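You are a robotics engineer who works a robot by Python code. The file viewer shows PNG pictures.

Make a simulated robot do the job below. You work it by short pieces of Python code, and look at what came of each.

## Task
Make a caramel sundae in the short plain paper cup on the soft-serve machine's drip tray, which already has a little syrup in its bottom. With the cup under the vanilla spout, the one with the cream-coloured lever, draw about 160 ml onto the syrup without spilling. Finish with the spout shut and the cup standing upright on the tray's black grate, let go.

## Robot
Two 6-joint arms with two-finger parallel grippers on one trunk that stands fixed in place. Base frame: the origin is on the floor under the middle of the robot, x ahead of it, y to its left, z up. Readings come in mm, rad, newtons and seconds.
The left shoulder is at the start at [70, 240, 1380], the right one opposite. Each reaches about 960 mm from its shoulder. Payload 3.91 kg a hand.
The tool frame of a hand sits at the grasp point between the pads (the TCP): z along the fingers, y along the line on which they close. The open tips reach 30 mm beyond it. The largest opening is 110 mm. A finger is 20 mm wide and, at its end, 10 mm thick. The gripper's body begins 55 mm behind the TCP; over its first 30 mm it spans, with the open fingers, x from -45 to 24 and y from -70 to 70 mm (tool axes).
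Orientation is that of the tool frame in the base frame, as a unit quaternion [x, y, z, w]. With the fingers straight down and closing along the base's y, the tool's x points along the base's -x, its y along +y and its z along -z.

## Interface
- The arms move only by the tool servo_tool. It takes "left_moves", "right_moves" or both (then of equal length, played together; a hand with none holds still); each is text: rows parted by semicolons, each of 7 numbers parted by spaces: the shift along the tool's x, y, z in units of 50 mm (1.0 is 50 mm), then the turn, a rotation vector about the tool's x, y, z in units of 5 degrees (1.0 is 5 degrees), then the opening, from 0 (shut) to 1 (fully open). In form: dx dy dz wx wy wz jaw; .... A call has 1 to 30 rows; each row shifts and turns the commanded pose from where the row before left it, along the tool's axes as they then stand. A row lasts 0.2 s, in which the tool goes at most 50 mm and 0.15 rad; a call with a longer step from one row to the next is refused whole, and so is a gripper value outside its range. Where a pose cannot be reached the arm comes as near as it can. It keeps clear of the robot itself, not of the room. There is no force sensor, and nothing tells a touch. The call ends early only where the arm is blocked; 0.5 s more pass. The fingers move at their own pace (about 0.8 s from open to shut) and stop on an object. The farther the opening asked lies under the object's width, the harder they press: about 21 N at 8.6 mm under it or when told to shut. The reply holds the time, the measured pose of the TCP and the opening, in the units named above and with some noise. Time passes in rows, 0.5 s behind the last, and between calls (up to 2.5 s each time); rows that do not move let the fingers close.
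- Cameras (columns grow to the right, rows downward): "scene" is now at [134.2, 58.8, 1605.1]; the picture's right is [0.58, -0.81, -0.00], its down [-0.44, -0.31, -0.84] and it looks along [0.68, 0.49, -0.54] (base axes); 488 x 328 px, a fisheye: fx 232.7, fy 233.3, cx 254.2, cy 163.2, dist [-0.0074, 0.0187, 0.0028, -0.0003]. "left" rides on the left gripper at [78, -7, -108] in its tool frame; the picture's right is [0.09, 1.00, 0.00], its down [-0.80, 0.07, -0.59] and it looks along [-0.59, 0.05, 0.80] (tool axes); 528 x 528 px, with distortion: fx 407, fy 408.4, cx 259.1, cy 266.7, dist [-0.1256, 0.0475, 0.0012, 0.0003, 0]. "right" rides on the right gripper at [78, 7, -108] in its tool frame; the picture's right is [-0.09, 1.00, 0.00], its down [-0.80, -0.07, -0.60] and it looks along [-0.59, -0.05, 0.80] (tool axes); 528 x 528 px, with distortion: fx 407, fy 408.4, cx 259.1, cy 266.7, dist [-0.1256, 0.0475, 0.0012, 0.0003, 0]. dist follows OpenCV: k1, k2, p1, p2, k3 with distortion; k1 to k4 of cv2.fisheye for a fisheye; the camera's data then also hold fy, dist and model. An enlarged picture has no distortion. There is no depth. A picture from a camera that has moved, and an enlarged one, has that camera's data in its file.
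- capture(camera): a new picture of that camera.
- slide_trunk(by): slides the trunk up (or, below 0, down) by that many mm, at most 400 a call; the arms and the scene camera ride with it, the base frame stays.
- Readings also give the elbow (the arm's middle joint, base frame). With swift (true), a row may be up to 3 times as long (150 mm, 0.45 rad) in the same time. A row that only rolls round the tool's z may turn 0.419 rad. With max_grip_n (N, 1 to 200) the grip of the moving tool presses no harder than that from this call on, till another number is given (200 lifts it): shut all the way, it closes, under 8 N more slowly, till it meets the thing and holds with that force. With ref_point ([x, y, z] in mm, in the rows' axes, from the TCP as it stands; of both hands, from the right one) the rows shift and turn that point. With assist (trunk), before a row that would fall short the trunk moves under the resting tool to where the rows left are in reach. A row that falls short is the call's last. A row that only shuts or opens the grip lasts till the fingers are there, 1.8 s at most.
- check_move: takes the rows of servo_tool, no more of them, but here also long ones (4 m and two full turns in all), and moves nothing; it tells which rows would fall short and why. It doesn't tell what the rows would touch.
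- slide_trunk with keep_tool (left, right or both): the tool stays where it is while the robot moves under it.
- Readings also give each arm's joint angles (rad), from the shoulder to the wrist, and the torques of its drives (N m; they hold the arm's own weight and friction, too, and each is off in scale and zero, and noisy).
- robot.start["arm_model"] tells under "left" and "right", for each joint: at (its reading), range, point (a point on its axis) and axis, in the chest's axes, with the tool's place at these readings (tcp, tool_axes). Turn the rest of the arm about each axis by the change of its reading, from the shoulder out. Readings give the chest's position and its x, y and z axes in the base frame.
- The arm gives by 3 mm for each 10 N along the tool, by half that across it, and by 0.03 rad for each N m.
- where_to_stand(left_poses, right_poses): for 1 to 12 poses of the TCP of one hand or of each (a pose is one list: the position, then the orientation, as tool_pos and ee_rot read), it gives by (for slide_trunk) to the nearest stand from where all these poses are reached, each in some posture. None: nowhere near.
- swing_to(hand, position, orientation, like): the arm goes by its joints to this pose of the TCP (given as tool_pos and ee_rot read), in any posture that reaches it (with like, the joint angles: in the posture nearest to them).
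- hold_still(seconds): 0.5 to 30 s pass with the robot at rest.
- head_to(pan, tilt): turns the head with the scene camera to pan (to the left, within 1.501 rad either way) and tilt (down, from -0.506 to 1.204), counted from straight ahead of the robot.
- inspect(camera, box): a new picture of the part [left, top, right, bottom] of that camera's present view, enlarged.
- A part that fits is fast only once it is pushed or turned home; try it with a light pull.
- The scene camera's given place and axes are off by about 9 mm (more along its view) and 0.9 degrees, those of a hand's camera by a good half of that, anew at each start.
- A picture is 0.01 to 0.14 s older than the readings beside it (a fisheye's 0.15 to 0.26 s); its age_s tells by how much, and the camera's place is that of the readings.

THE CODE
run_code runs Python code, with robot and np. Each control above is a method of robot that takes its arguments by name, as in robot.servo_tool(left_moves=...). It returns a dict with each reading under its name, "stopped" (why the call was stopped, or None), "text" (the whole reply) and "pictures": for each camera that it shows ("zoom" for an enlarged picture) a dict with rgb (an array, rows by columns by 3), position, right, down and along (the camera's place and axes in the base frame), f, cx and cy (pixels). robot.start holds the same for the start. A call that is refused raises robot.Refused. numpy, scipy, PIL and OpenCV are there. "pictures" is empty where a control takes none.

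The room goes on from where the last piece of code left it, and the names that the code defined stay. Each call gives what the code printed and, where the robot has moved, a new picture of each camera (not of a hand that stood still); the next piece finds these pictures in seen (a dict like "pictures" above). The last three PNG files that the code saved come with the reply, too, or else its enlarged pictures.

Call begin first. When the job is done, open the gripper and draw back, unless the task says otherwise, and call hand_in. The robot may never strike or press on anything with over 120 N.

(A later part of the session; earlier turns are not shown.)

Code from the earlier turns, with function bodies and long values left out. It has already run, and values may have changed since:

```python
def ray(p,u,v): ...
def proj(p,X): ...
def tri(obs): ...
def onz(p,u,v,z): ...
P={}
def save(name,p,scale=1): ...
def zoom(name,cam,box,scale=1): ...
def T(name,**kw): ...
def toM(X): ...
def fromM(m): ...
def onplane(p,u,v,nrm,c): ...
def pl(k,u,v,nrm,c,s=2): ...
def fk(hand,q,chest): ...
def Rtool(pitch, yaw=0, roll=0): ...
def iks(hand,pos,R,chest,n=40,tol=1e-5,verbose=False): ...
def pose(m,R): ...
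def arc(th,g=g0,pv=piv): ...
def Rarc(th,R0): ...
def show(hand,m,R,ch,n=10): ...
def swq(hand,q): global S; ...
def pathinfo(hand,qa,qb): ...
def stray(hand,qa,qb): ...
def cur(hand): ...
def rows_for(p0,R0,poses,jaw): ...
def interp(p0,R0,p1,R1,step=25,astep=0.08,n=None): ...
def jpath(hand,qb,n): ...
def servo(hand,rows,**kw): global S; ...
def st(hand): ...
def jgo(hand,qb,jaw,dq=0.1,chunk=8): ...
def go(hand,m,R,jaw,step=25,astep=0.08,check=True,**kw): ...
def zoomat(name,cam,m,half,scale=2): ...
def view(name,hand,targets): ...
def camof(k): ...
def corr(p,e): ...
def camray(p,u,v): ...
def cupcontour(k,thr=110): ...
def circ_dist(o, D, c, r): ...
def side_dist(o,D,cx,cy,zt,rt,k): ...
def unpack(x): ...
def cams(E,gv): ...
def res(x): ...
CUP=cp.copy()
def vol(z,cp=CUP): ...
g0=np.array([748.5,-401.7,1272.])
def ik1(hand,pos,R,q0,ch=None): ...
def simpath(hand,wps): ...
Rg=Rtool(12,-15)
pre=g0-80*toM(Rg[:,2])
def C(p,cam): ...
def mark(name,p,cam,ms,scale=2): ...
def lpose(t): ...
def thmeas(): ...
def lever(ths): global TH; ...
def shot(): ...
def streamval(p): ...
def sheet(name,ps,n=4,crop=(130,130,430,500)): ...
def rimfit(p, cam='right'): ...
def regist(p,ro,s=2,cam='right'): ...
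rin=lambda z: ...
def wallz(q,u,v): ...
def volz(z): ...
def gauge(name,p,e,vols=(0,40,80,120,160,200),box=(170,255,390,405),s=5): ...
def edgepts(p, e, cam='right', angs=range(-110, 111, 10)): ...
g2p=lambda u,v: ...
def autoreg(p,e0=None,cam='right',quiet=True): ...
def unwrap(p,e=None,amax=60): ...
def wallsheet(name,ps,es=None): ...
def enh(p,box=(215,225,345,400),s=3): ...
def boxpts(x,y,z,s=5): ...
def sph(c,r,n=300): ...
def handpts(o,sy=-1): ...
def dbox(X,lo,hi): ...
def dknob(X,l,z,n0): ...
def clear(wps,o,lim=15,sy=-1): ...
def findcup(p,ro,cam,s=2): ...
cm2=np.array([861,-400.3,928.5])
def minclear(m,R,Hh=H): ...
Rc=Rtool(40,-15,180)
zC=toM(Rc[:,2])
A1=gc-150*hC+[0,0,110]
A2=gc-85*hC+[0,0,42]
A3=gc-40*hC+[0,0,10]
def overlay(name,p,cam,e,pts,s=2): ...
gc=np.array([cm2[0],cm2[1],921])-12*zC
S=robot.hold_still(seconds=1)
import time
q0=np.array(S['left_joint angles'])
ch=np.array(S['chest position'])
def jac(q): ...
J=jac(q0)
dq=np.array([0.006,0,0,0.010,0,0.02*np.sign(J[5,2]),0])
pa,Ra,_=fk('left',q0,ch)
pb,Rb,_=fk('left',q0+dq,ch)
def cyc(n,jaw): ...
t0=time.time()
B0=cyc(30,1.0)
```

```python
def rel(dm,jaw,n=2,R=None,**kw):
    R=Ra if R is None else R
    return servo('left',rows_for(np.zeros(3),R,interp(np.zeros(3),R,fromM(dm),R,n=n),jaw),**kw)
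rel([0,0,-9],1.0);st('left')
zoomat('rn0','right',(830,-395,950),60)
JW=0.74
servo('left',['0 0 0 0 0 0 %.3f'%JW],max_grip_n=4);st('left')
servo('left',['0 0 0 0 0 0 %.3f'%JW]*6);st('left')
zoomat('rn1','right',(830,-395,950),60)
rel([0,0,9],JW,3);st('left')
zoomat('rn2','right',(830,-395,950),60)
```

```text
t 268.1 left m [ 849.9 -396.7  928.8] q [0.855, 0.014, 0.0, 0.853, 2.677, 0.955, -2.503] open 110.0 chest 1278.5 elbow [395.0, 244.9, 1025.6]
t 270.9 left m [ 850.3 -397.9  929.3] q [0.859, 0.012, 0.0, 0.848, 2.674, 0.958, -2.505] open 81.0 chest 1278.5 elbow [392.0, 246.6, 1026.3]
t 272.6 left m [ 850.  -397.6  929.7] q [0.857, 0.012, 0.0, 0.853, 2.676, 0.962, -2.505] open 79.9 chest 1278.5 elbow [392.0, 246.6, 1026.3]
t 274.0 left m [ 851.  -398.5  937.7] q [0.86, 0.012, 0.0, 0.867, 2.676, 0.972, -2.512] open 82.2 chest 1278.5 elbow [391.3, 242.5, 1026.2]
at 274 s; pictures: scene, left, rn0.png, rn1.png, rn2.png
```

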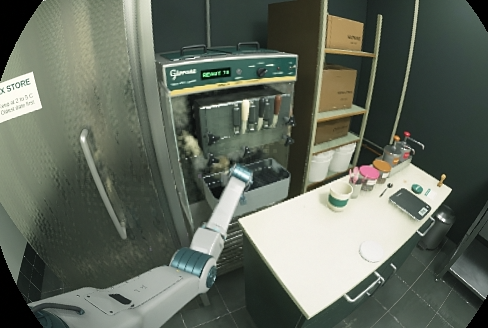

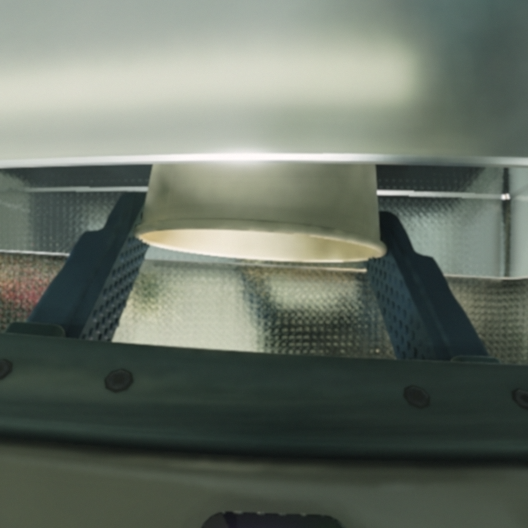

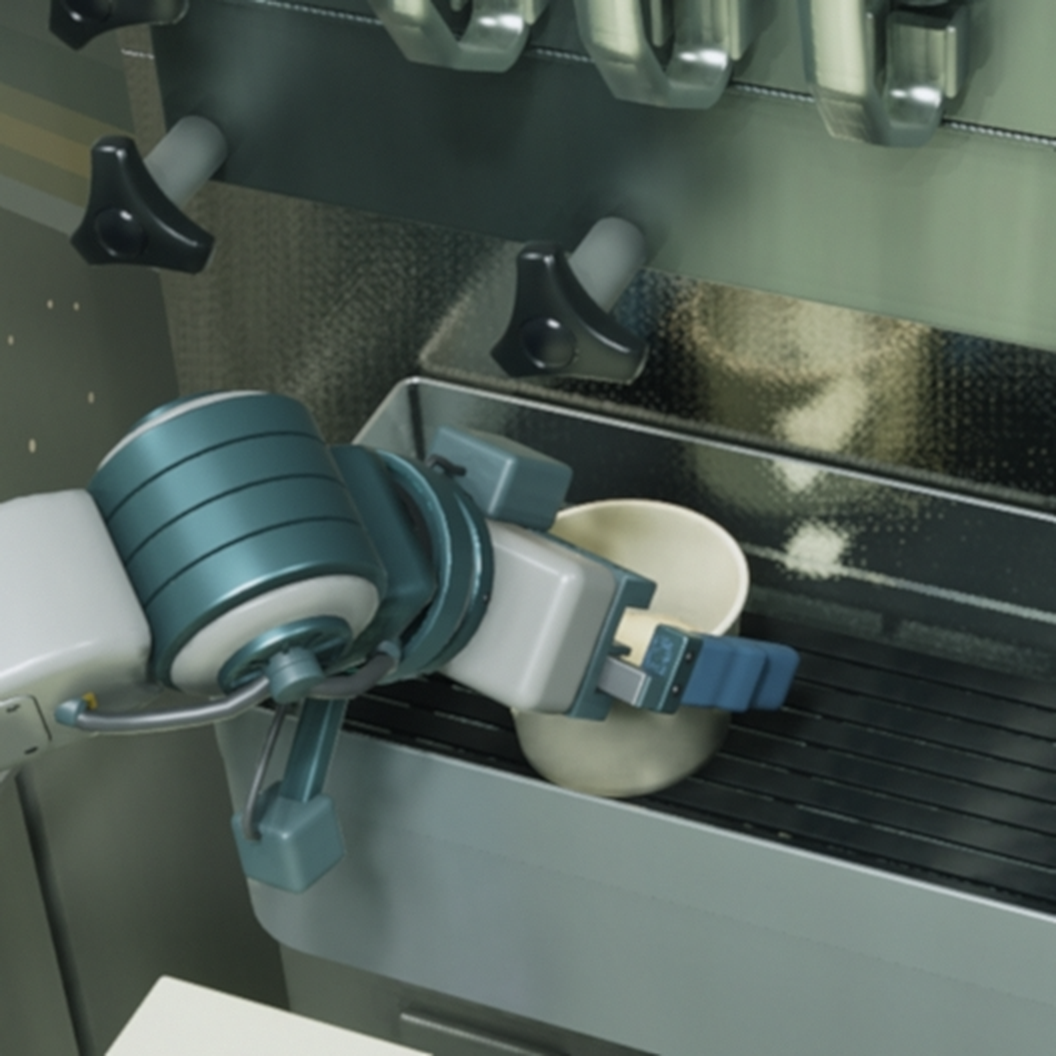

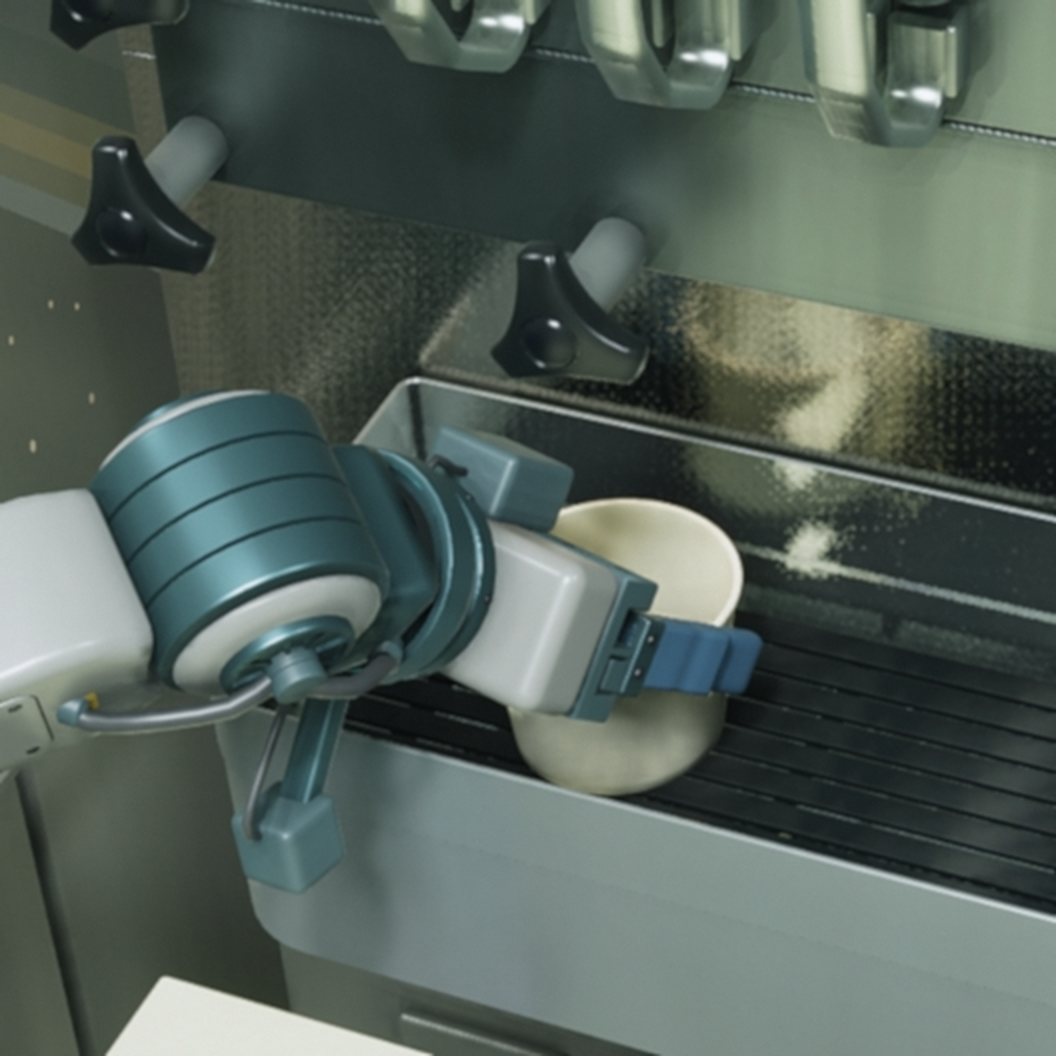

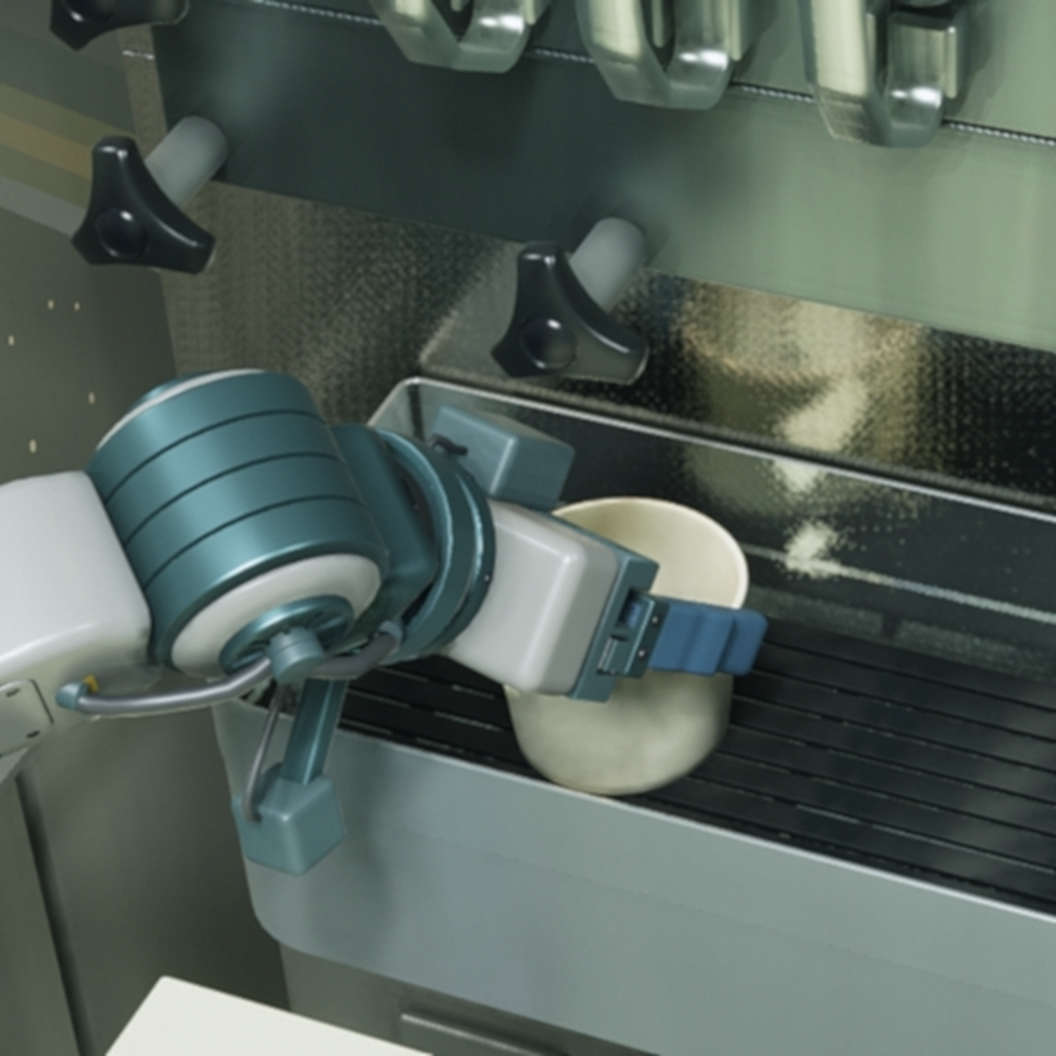

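```python
servo('left',['0 0 0 0 0 0 0.95']);st('left')
rel([1.5,-0.5,-11],0.95);st('left')
zoomat('rn0','right',(830,-395,950),60)
servo('left',['0 0 0 0 0 0 0'],max_grip_n=4);st('left')
servo('left',['0 0 0 0 0 0 0']*8);st('left')
zoomat('rn1','right',(830,-395,950),60)
rel([-1.5,0.5,11],0,4);st('left')
zoomat('rn2','right',(830,-395,950),60)
```

```text
t 274.8 left m [ 850.1 -398.8  937.5] q [0.86, 0.01, 0.0, 0.869, 2.674, 0.974, -2.513] open 104.1 chest 1278.5 elbow [391.3, 242.5, 1026.2]
t 275.6 left m [ 851.4 -398.5  927.2] q [0.859, 0.014, 0.0, 0.84, 2.669, 0.946, -2.498] open 104.1 chest 1278.5 elbow [391.3, 245.8, 1023.4]
t 279.4 left m [ 851.  -398.2  927.2] q [0.859, 0.014, 0.0, 0.843, 2.677, 0.951, -2.501] open 77.8 chest 1278.5 elbow [391.3, 245.8, 1023.4]
t 281.2 left m [ 851.  -398.6  927.2] q [0.862, 0.014, 0.0, 0.836, 2.672, 0.949, -2.499] open 76.2 chest 1278.5 elbow [396.9, 245.2, 1024.7]
t 282.4 left m [ 849.5 -398.   938.2] q [0.86, 0.014, 0.0, 0.871, 2.683, 0.981, -2.519] open 75.7 chest 1278.5 elbow [396.9, 245.2, 1024.7]
at 282 s; pictures: scene, left, rn0.png, rn1.png, rn2.png
```

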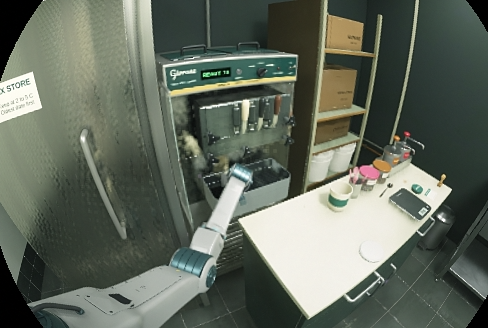

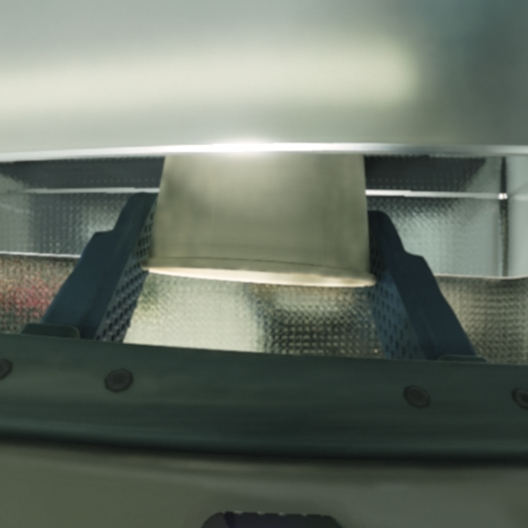

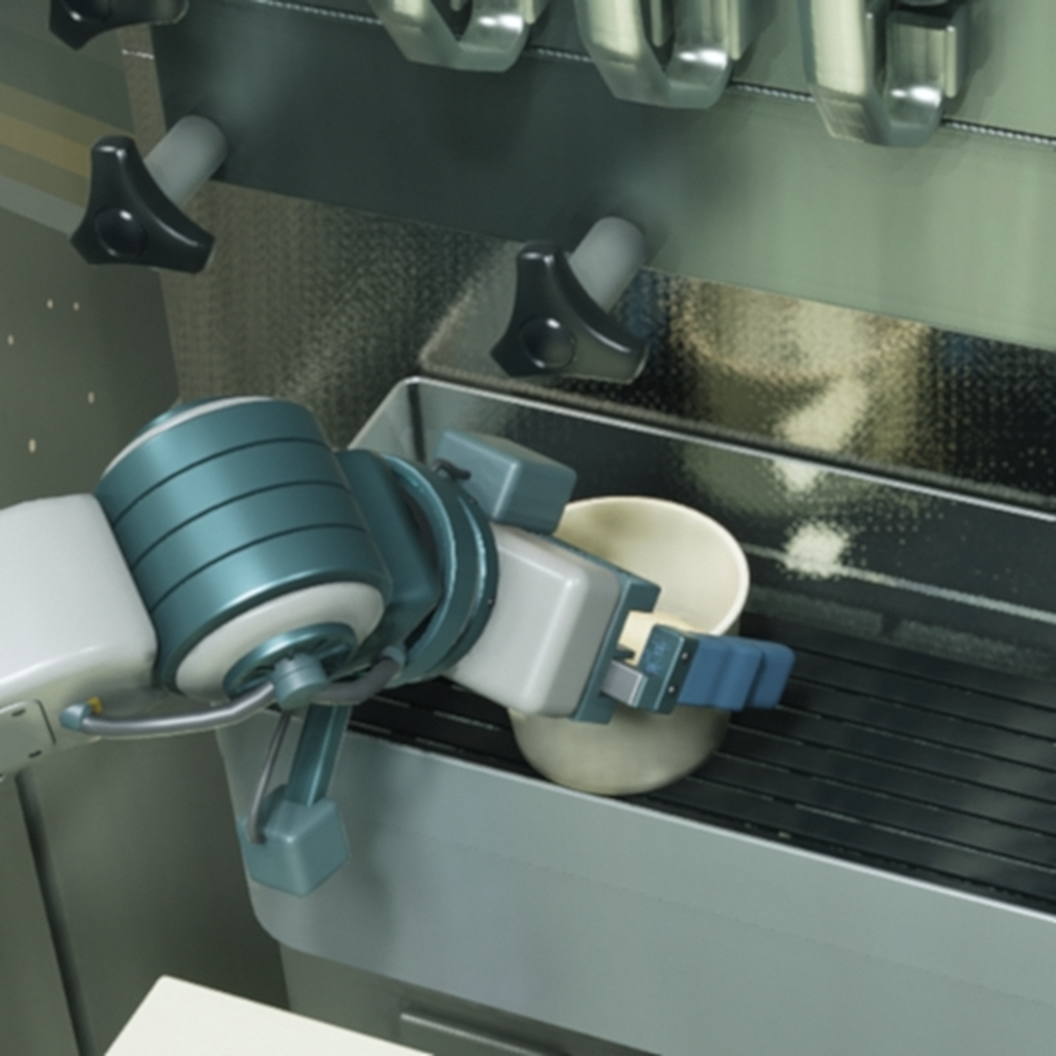

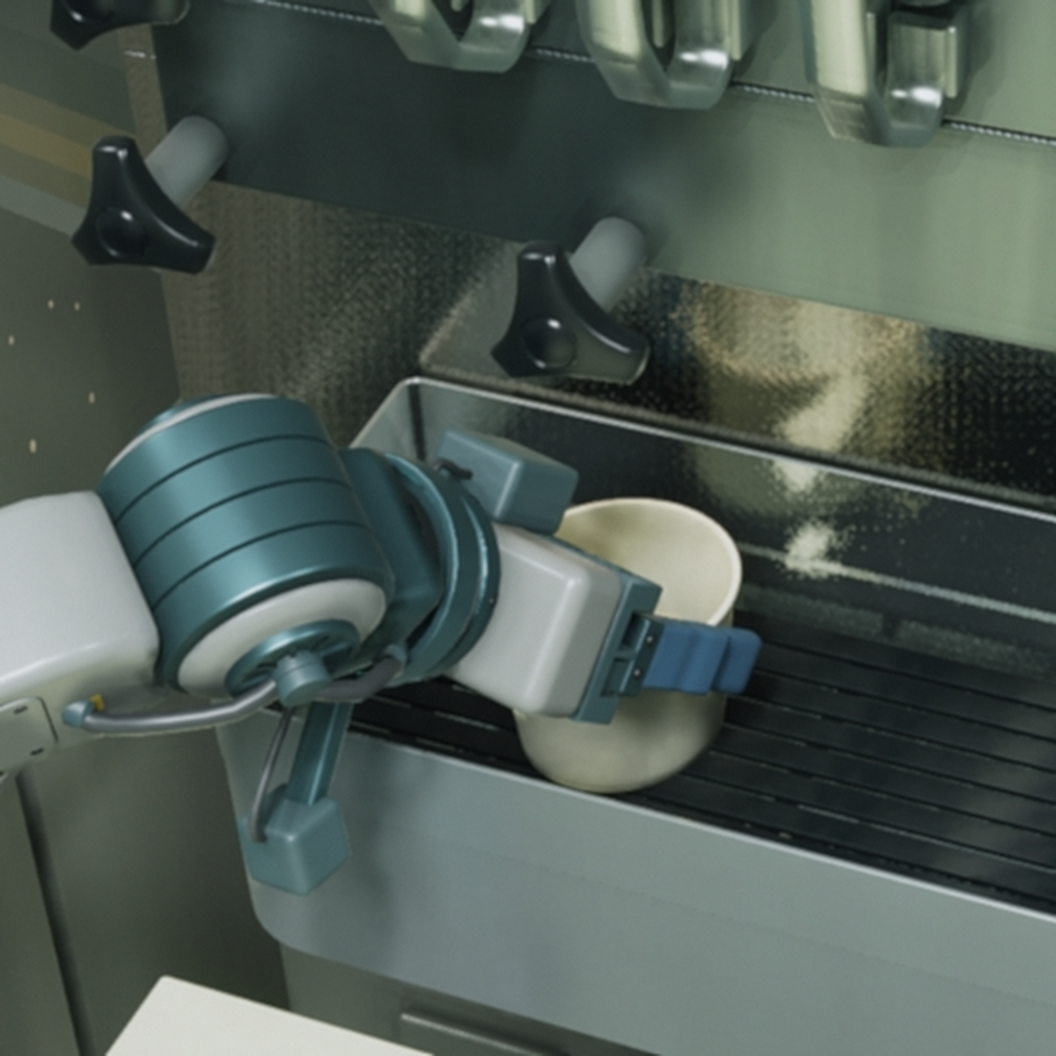

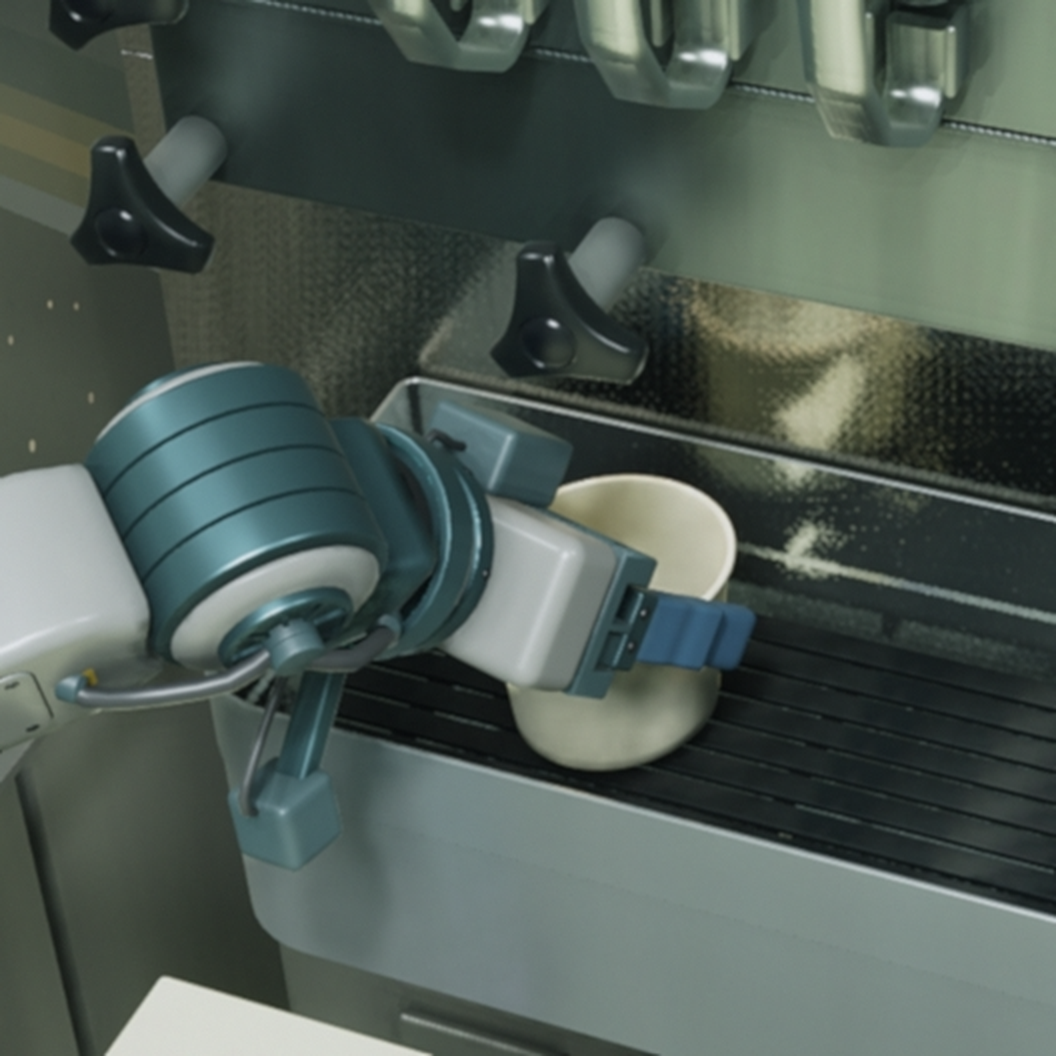

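```python
Bs=[]
for k in range(10):
    b=cyc(3,0.0);Bs.append(b);print(b[-1,1,7:],end=' ')
    if b[:,:,10].min()<72.5 or b[:,:,10].max()>79 or len(b)<3: print('abort');break
B1=np.vstack(Bs)
zoomat('rn2','right',(830,-395,950),60)
def weigh(B1,B0):
    d=B1.mean((0,1))[:7]-B0.mean((0,1))[:7];sd=np.sqrt(B1.var(0).mean(0)[:7]/(2*len(B1))+B0.var(0).mean(0)[:7]/(2*len(B0)))
    ch=np.array(S['chest position']);q=q0+dq/2;p,R,_=fk('left',q,ch);com=R.T@(fromM([859.5,-400,893+16])-p);arm=[]
    for i in range(7):
        e=np.zeros(7);e[i]=1e-4;p2,R2,_=fk('left',q+e,ch);arm.append(((p2+R2@com)-(p+R@com))[2]/1e-4)
    arm=np.array(arm)*9.81e-6
    for i in (0,3,4,5): print('J',i+1,'dtau %.3f'%d[i],'g %.0f +- %.0f'%(d[i]/arm[i],sd[i]/abs(arm[i])),' up/down',((B1.mean(0)-B0.mean(0))[:,i]/arm[i]).round())
    w=(arm/sd)**2;w[[1,2,6]]=0;g=np.nansum(w*d/np.where(arm==0,1,arm))/w.sum();print('mass %.1f +- %.1f'%(g,w.sum()**-.5));return g
print();weigh(B1,B0)
rel([1.5,-0.5,-10.5],0,5);st('left')
servo('left',['0 0 0 0 0 0 1']);st('left')
zoomat('rn3','right',(830,-395,950),60)
```

```text
[ 852.771 -398.525  938.5     75.2  ] [ 848.811 -397.535  939.      75.2  ] [ 848.74  -397.889  939.1     75.2  ] [ 849.801 -397.535  938.8     75.2  ] [ 848.387 -399.374  937.6     75.2  ] [ 849.094 -396.121  938.9     75.2  ] [ 850.296 -398.03   938.8     75.2  ] [ 847.75  -398.879  939.4     75.2  ] [ 847.255 -398.243  939.      75.2  ] [ 848.316 -398.738  939.6     75.2  ] 
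J 1 dtau 1.175 g 146 +- 10  up/down [124. 168.]
J 4 dtau 0.386 g 80 +- 9  up/down [89. 71.]
J 5 dtau -0.081 g 113 +- 16  up/down [158.  69.]
J 6 dtau -0.140 g 113 +- 8  up/down [121. 105.]
mass 110.8 +- 4.9
t 326.0 left m [ 848.9 -398.5  930. ] q [0.853, 0.01, 0.0, 0.859, 2.672, 0.958, -2.503] open 75.2 chest 1278.5 elbow [393.5, 244.5, 1025.3]
t 327.4 left m [ 849.  -398.3  929.8] q [0.855, 0.012, 0.0, 0.855, 2.672, 0.958, -2.503] open 110.0 chest 1278.5 elbow [392.8, 245.8, 1024.5]
at 328 s; pictures: scene, left, rn2.png, rn3.png
```

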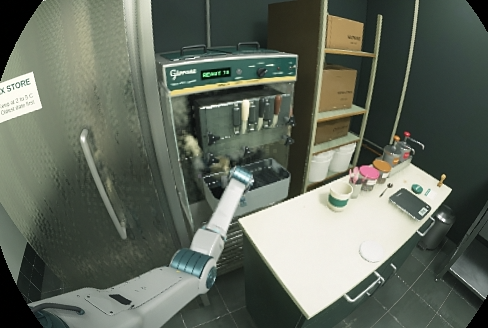

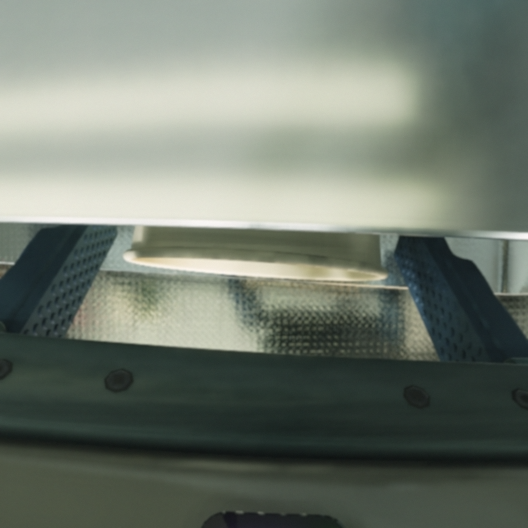

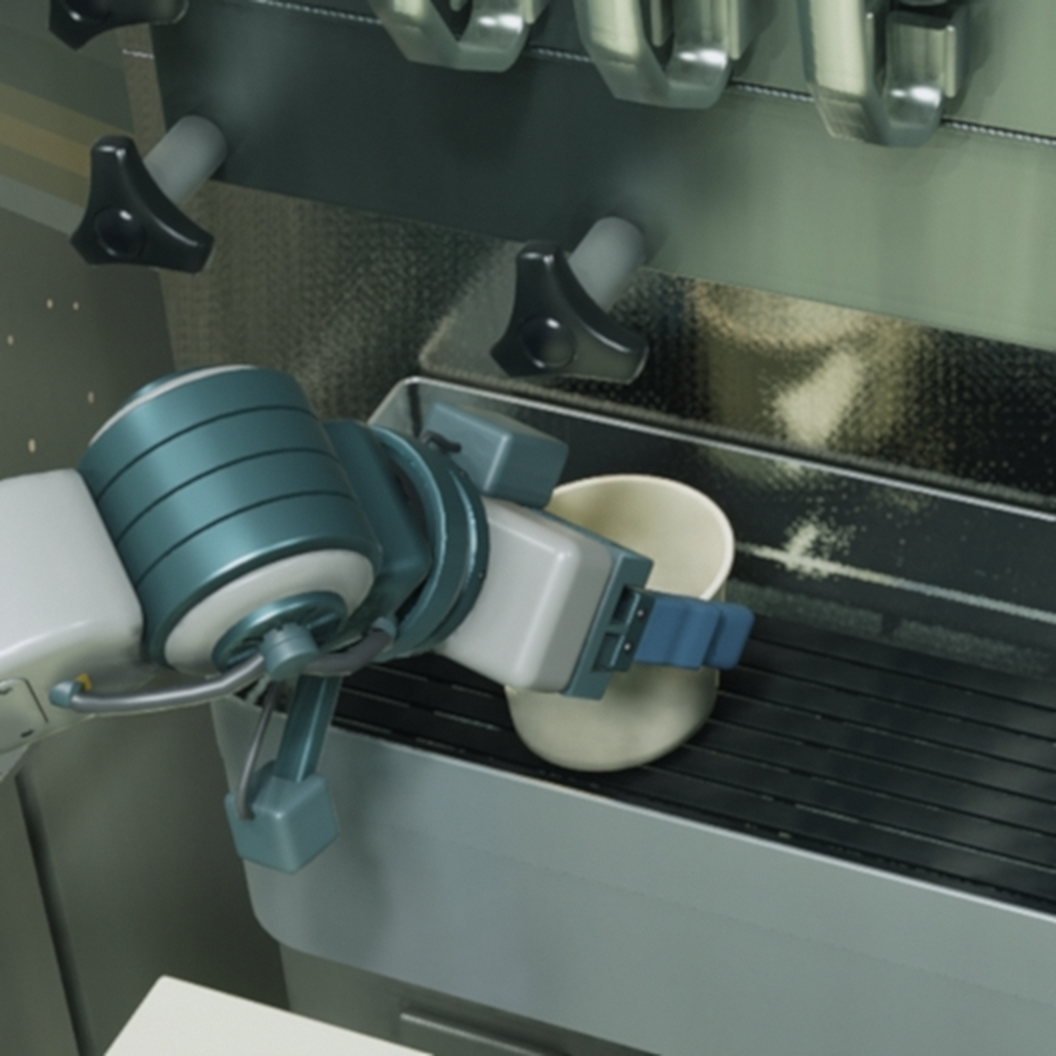

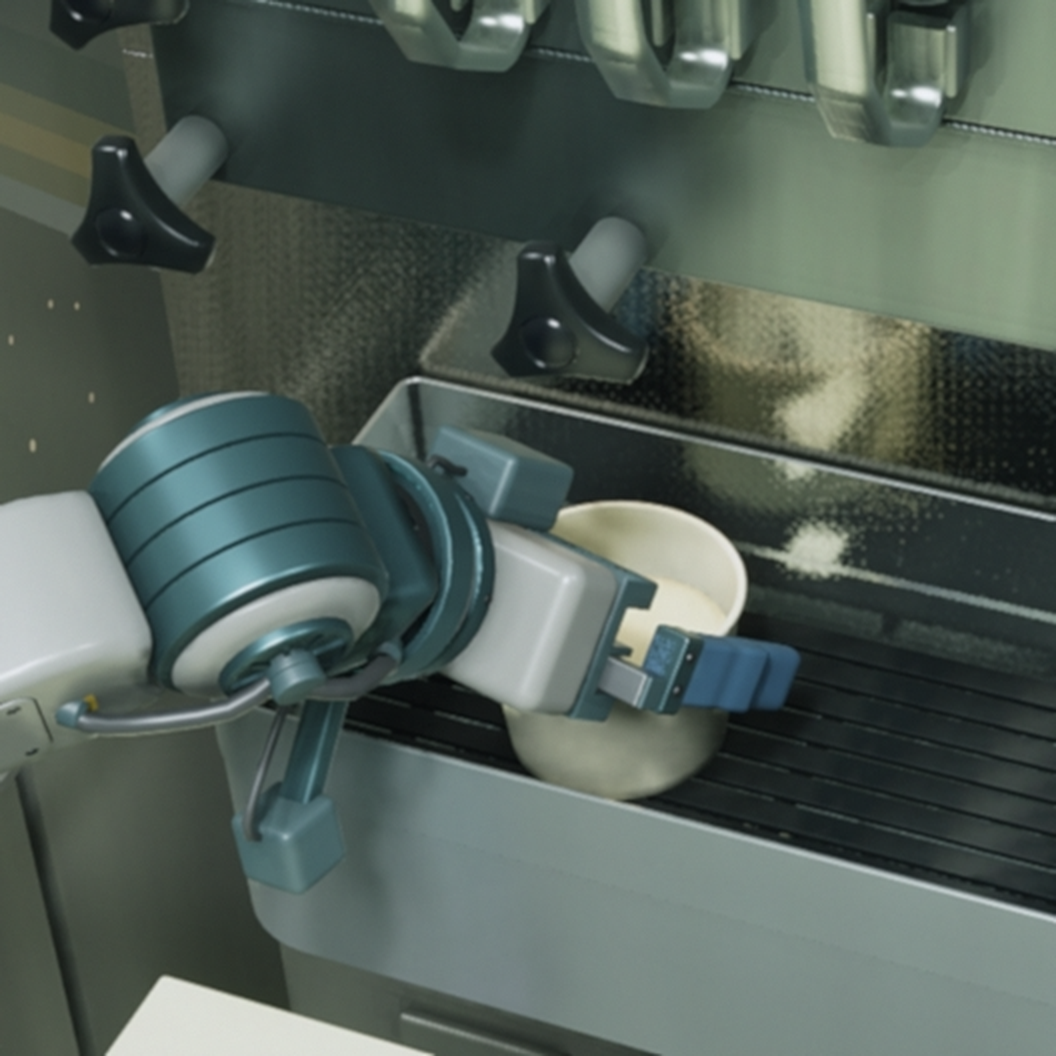

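```python
rel([0,0,8.5],1.0);st('left')
B2=cyc(30,1.0);weigh(B1,B2);weigh(B1,np.vstack([B0,B2]))
go('left',A3+[0,0,3],Rc,1.0,step=10) and go('left',A2,Rc,1.0,step=12) and go('left',A1,Rc,1.0,step=15)
p=zoomat('r5','right',(860,-400,930),44)
e=autoreg(p);wallsheet('w',[P['rref'],P['rc4'],p],[autoreg(P['rref']),autoreg(P['rc4']),e])
```

```text
t 329.1 left m [ 849.2 -398.9  937.8] q [0.857, 0.012, 0.0, 0.874, 2.677, 0.976, -2.515] open 110.0 chest 1278.5 elbow [391.8, 243.7, 1025.4]
drift [ 847.043 -399.162  939.7  ]
J 1 dtau 1.089 g 136 +- 10  up/down [108. 164.]
J 4 dtau 0.450 g 93 +- 10  up/down [104.  81.]
J 5 dtau -0.091 g 127 +- 16  up/down [175.  80.]
J 6 dtau -0.137 g 110 +- 8  up/down [114. 106.]
mass 113.7 +- 4.9
J 1 dtau 1.134 g 141 +- 8  up/down [116. 166.]
J 4 dtau 0.417 g 86 +- 8  up/down [96. 76.]
J 5 dtau -0.086 g 120 +- 14  up/down [166.  74.]
J 6 dtau -0.139 g 112 +- 7  up/down [118. 105.]
mass 112.6 +- 4.3
t 368.1 left m [ 808.3 -386.2  947.9] q [0.754, -0.024, 0.0, 1.098, 2.667, 1.1, -2.557] open 110.0 chest 1278.5 elbow [365.5, 228.7, 990.4]
   err [-0.   0.  -0.3] 0.43
t 369.6 left m [ 766.2 -375.1  976.7] q [0.67, -0.066, 0.0, 1.328, 2.658, 1.229, -2.623] open 110.0 chest 1278.5 elbow [340.7, 215.1, 970.6]
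   err [ 1.3 -0.6 -0.5] 0.35
t 371.5 left m [ 701.  -357.7 1046.9] q [0.63, -0.164, 0.0, 1.613, 2.581, 1.443, -2.738] open 110.0 chest 1277.4 elbow [325.9, 172.4, 962.7]
   err [-1.1 -0.   1.7] 0.2
at 371 s; pictures: scene, left, r5.png, w.png
```

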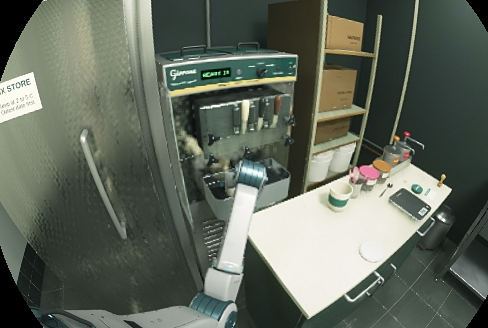

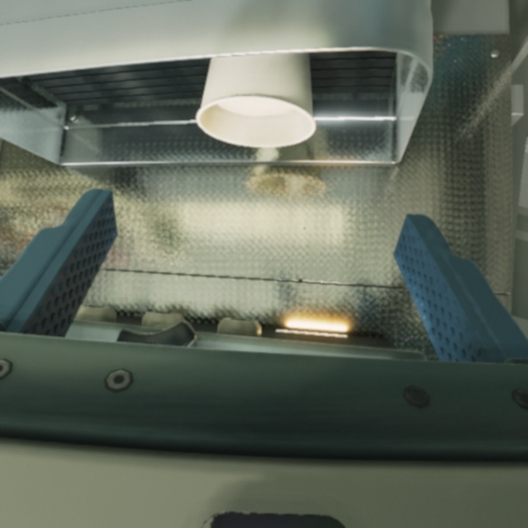

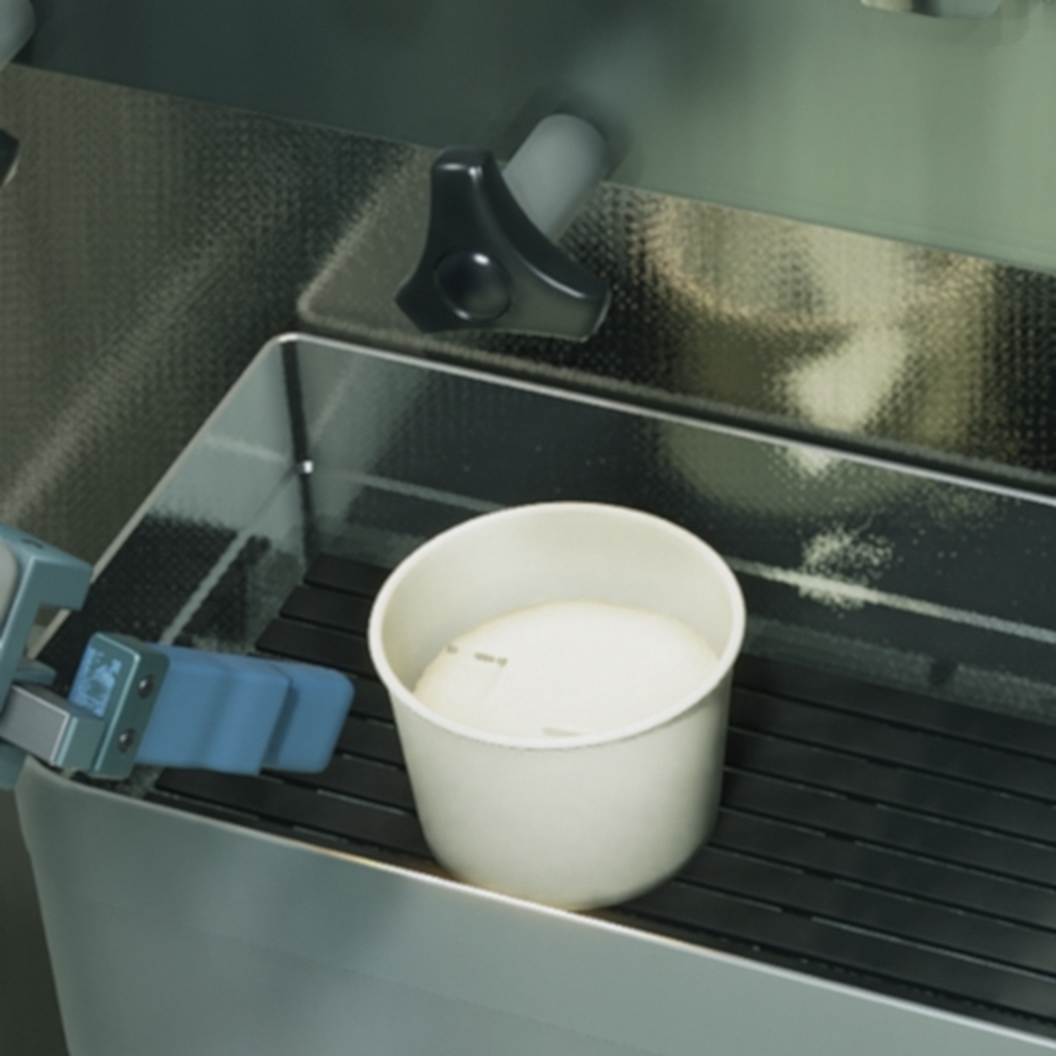

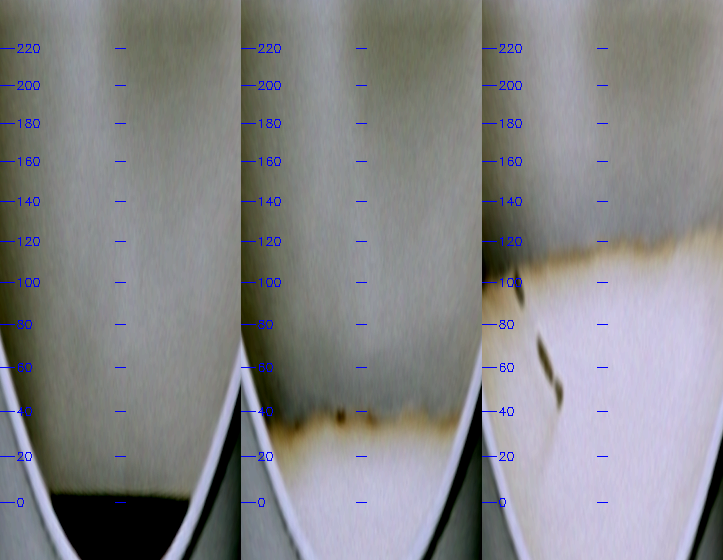

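```python
P['r5e']=e
servo('left',['0 0 0 0 0 0 0.42'],max_grip_n=200)
ok=go('left',A1+[-10,0,30],Rtool(25,-15,178),0.42) and go('left',A1+[-10,0,30],Rtool(25,-15,90),0.42,astep=0.13) and go('left',A1+[-10,0,30],Rtool(25,-15,0),0.42,astep=0.13)
if ok:
    go('left',(700,-355,1050),Rtool(20,-18),1.0)
    zoomat('v6_cup','left',(860,-400,910),80)
    go('left',(665,-315,1130),Rtool(15,-24),0.6) and go('left',(660,-305,1250),Rtool(25,-25),1.0)
    zoomat('v7_cup','left',(860,-400,910),55)
```

```text
t 374.0 left m [ 691.6 -357.4 1074.8] q [0.553, -0.232, 0.0, 1.693, 2.414, 1.199, -2.698] open 46.3 chest 1277.4 elbow [297.4, 145.5, 949.1]
   err [-0.4  0.3 -0.4] 0.26
t 377.0 left m [ 691.8 -357.5 1075.1] q [0.553, -0.23, 0.0, 1.693, 2.416, 1.197, -1.157] open 46.3 chest 1277.4 elbow [297.4, 145.5, 949.1]
   err [-0.2  0.2 -0.1] 0.27
t 380.1 left m [ 692.6 -357.9 1074. ] q [0.55, -0.232, 0.0, 1.695, 2.414, 1.189, 0.407] open 46.3 chest 1277.4 elbow [295.1, 145.3, 950.2]
   err [ 0.6 -0.2 -1.2] 0.35
t 381.2 left m [ 699.2 -355.4 1048.6] q [0.485, -0.195, 0.0, 1.684, 2.445, 1.037, 0.426] open 109.9 chest 1277.4 elbow [273.5, 160.7, 932.1]
   err [-0.8 -0.4 -1.4] 0.1
t 382.8 left m [ 666.5 -316.6 1130.9] q [0.464, -0.199, 0.0, 1.96, 2.602, 1.129, 0.185] open 65.9 chest 1277.4 elbow [268.1, 160.2, 928.5]
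   err [ 1.5 -1.6  0.9] 0.3
t 384.3 left m [ 660.2 -305.2 1252.2] q [0.784, -0.168, 0.0, 2.0, 2.669, 1.639, 0.061] open 109.9 chest 1277.4 elbow [370.9, 172.8, 1004.5]
   err [ 0.2 -0.2  2.2] 0.19
at 384 s; pictures: scene, left, v6_cup.png, v7_cup.png
```

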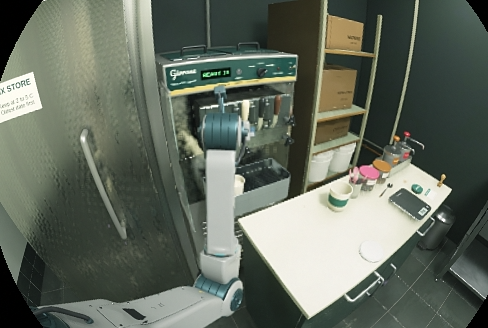

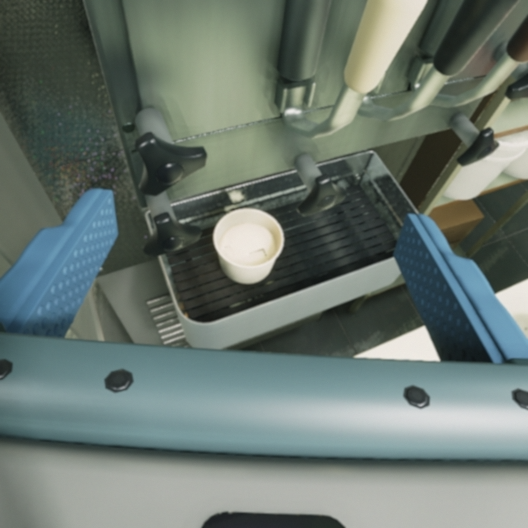

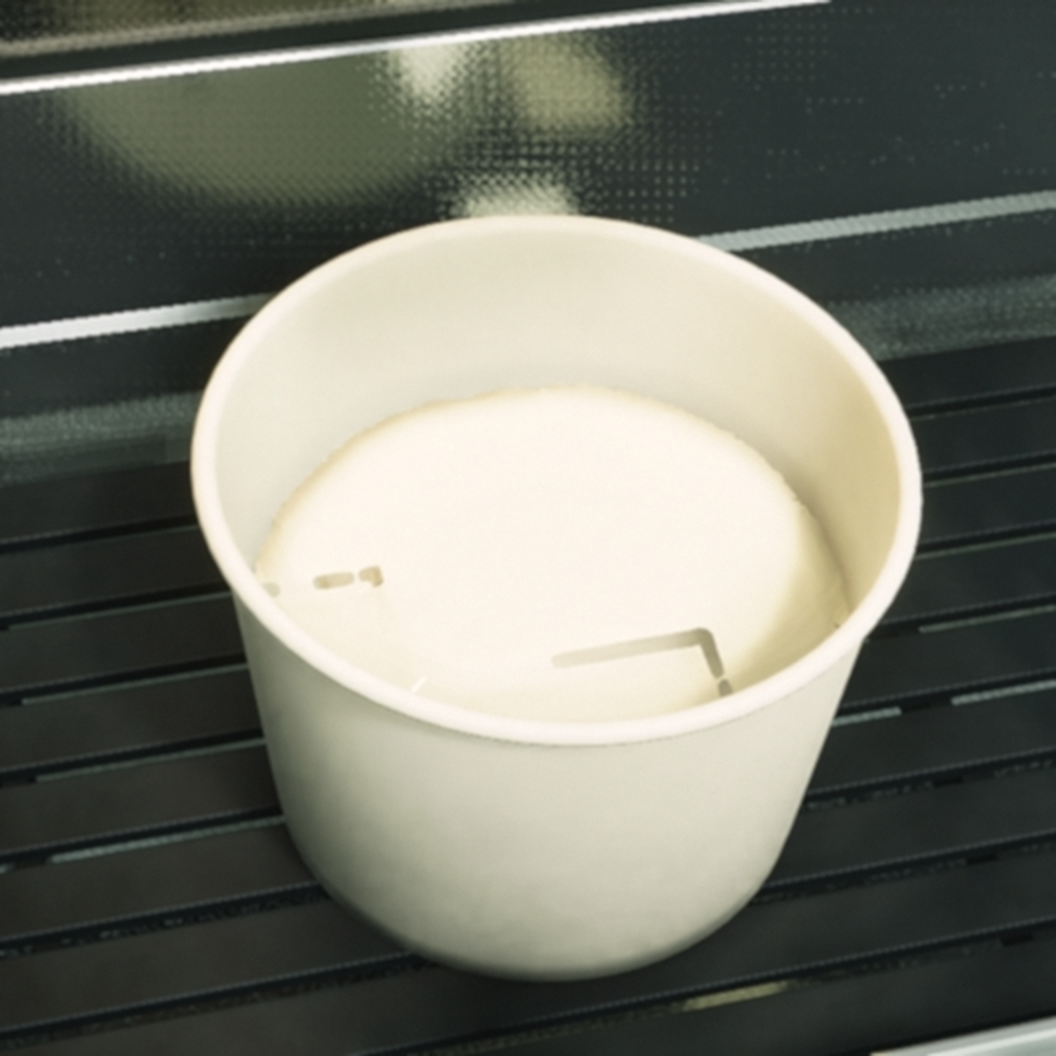

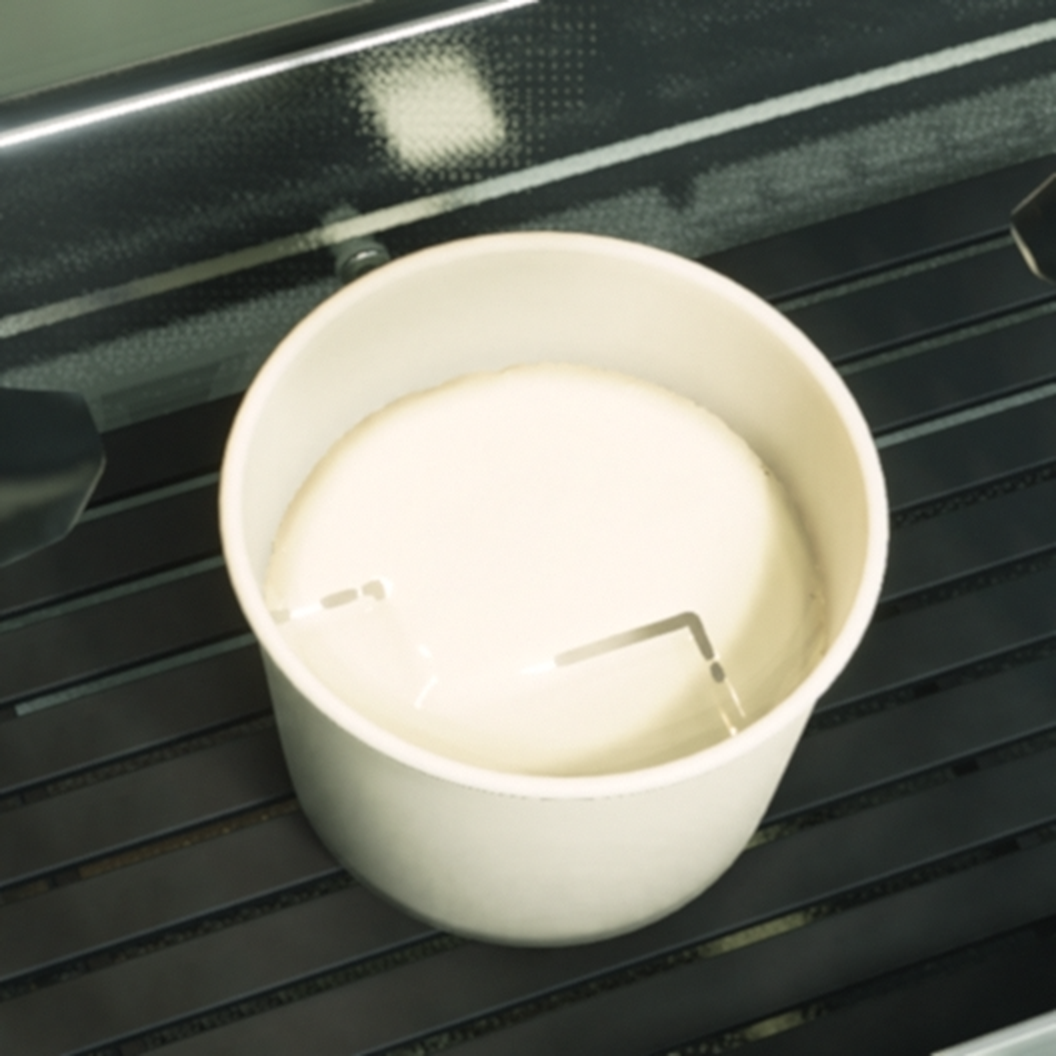

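```python
print(findcup(P['v6_cup'],[(191,463),(535,214),(922,500),(580,745)],'left'),findcup(P['v7_cup'],[(218,515),(545,231),(889,530),(560,798)],'left'))
e6=regist(P['v6_cup'],[(191,463),(535,214),(922,500),(580,745)],cam='left');e7=regist(P['v7_cup'],[(218,515),(545,231),(889,530),(560,798)],cam='left')
q6=corr(P['v6_cup'],e6)[0];q7=corr(P['v7_cup'],e7)[0];q5=corr(P['r5'],P['r5e'])[0]
h=lambda u,v:((u-.5)/2,(v-.5)/2)
pts=[]
for o in [[(q6,*h(377,572)),(q7,*h(380,584)),(q5,*h(503,660))],[(q6,*h(704,632)),(q7,*h(690,616))],[(q6,*h(556,661)),(q7,*h(559,660)),(q5,*h(546,731))],[(q6,*h(333,580)),(q7,*h(340,598)),(q5,*h(484,657))]]:
    X,e=tri(o);print(toM(X-CUP[:3]*[1,1,0]).round(1),round(vol(X[2])),e);pts.append(X)
def wallpt(q,u,v):
    z=wallz(q,u,v);o,d=ray(q,u,v);return o+d*(z-o[2])/d[2]
for q,l in [(q6,[(258,568),(330,455),(420,405),(560,386),(700,417),(795,495),(848,610)]),(q7,[(268,580),(330,448),(430,385),(550,363),(690,397),(770,470),(826,590)])]:
    for uv in l:
        X=wallpt(q,*h(*uv));print('  edge',toM(X-CUP[:3]*[1,1,0]).round(1),round(vol(X[2])) if X[2]==X[2] else None)
        if X[2]==X[2]: pts.append(X)
pts=np.array(pts);A=np.c_[np.ones(len(pts)),pts[:,:2]-CUP[:2]];co=np.linalg.lstsq(A,pts[:,2],rcond=None)[0];print(co,vol(co[0]))
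e5=regist(P['v5_cup'],[(212,475),(545,197),(891,495),(560,776)],cam='left');qq=corr(P['v5_cup'],e5)[0]
print('earlier',[round(vol(wallz(qq,*h(*uv)))) for uv in [(279,600),(330,497),(420,432),(540,410),(690,452),(770,535),(808,640)]])
```

```text
(array([ 859.561, -400.918,  928.063]), array([ 0.01, -0.02,  0.01, -0.02])) (array([ 858.321, -398.78 ,  929.643]), array([ 0.12, -0.14,  0.12, -0.14]))
reg [-0.    -0.004 -1.473] [ 0.   -0.02  0.   -0.03 -0.07]
reg [0.001 0.001 0.961] [ 0.11 -0.11  0.11 -0.13  0.05]
[ 11.1  20.5 902.8] 115 [0.2, 0.2, 0.0]
[ -8.5 -18.5 903. ] 115 [0.0, 0.0]
[ -7.7   1.  901. ] 106 [0.2, 0.2, 0.1]
[ 11.8  26.2 901.5] 108 [0.2, 0.2, 0.1]
  edge [ 16.8  35.5 900.8] 105
  edge [ 32.6  22.3 903.5] 118
  edge [ 38.7   8.3 904.3] 122
  edge [ 38.  -11.4 904.8] 124
  edge [ 27.6 -28.6 905.4] 127
  edge [ 12.  -37.7 903.8] 119
  edge [ -8.8 -38.5 902.9] 115
  edge [ 19.4  33.9 898.9] 96
  edge [ 34.6  19.  903.2] 116
  edge [ 39.5   2.  903.9] 120
  edge [ 36.6 -15.4 905. ] 125
  edge [ 23.8 -31.9 905.9] 130
  edge [  9.5 -38.4 904.1] 121
  edge [-11.8 -37.8 904.2] 121
[901.884   0.085   0.004] 110.09771804755343
reg [0.001 0.002 1.944] [0.02 0.01 0.02 0.01 0.1 ]
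earlier [28, 36, 40, 41, 42, 37, 45]
at 384 s; pictures: none, as the robot has not moved
```

```python
servo('left',['0 0 0 0 0 0 0.42'])
S=robot.slide_trunk(by=-77,keep_tool='left');st('left')
go('left',pre,Rg,0.42) and go('left',g0+np.array([0,-1,0]),Rg,0.42,step=12)
print(S['left_opening'])
```

```text
t 387.2 left m [ 660.1 -304.  1253.1] q [0.967, -0.155, 0.0, 1.95, 2.667, 1.77, 0.035] open 46.2 chest 1204.2 elbow [415.9, 177.7, 989.4]
t 388.6 left m [ 673.1 -382.  1287. ] q [1.004, -0.33, 0.0, 1.698, 2.299, 1.365, 0.188] open 46.2 chest 1204.1 elbow [409.5, 107.6, 1011.5]
   err [ 0.2 -0.6 -1.6] 0.19
t 390.5 left m [ 747.8 -403.8 1271.1] q [1.061, -0.192, 0.0, 1.489, 2.405, 1.271, 0.312] open 46.2 chest 1204.0 elbow [431.1, 161.1, 1024.5]
   err [-0.7 -1.1 -0.9] 0.19
46.2
at 390 s; pictures: scene, right, left
```

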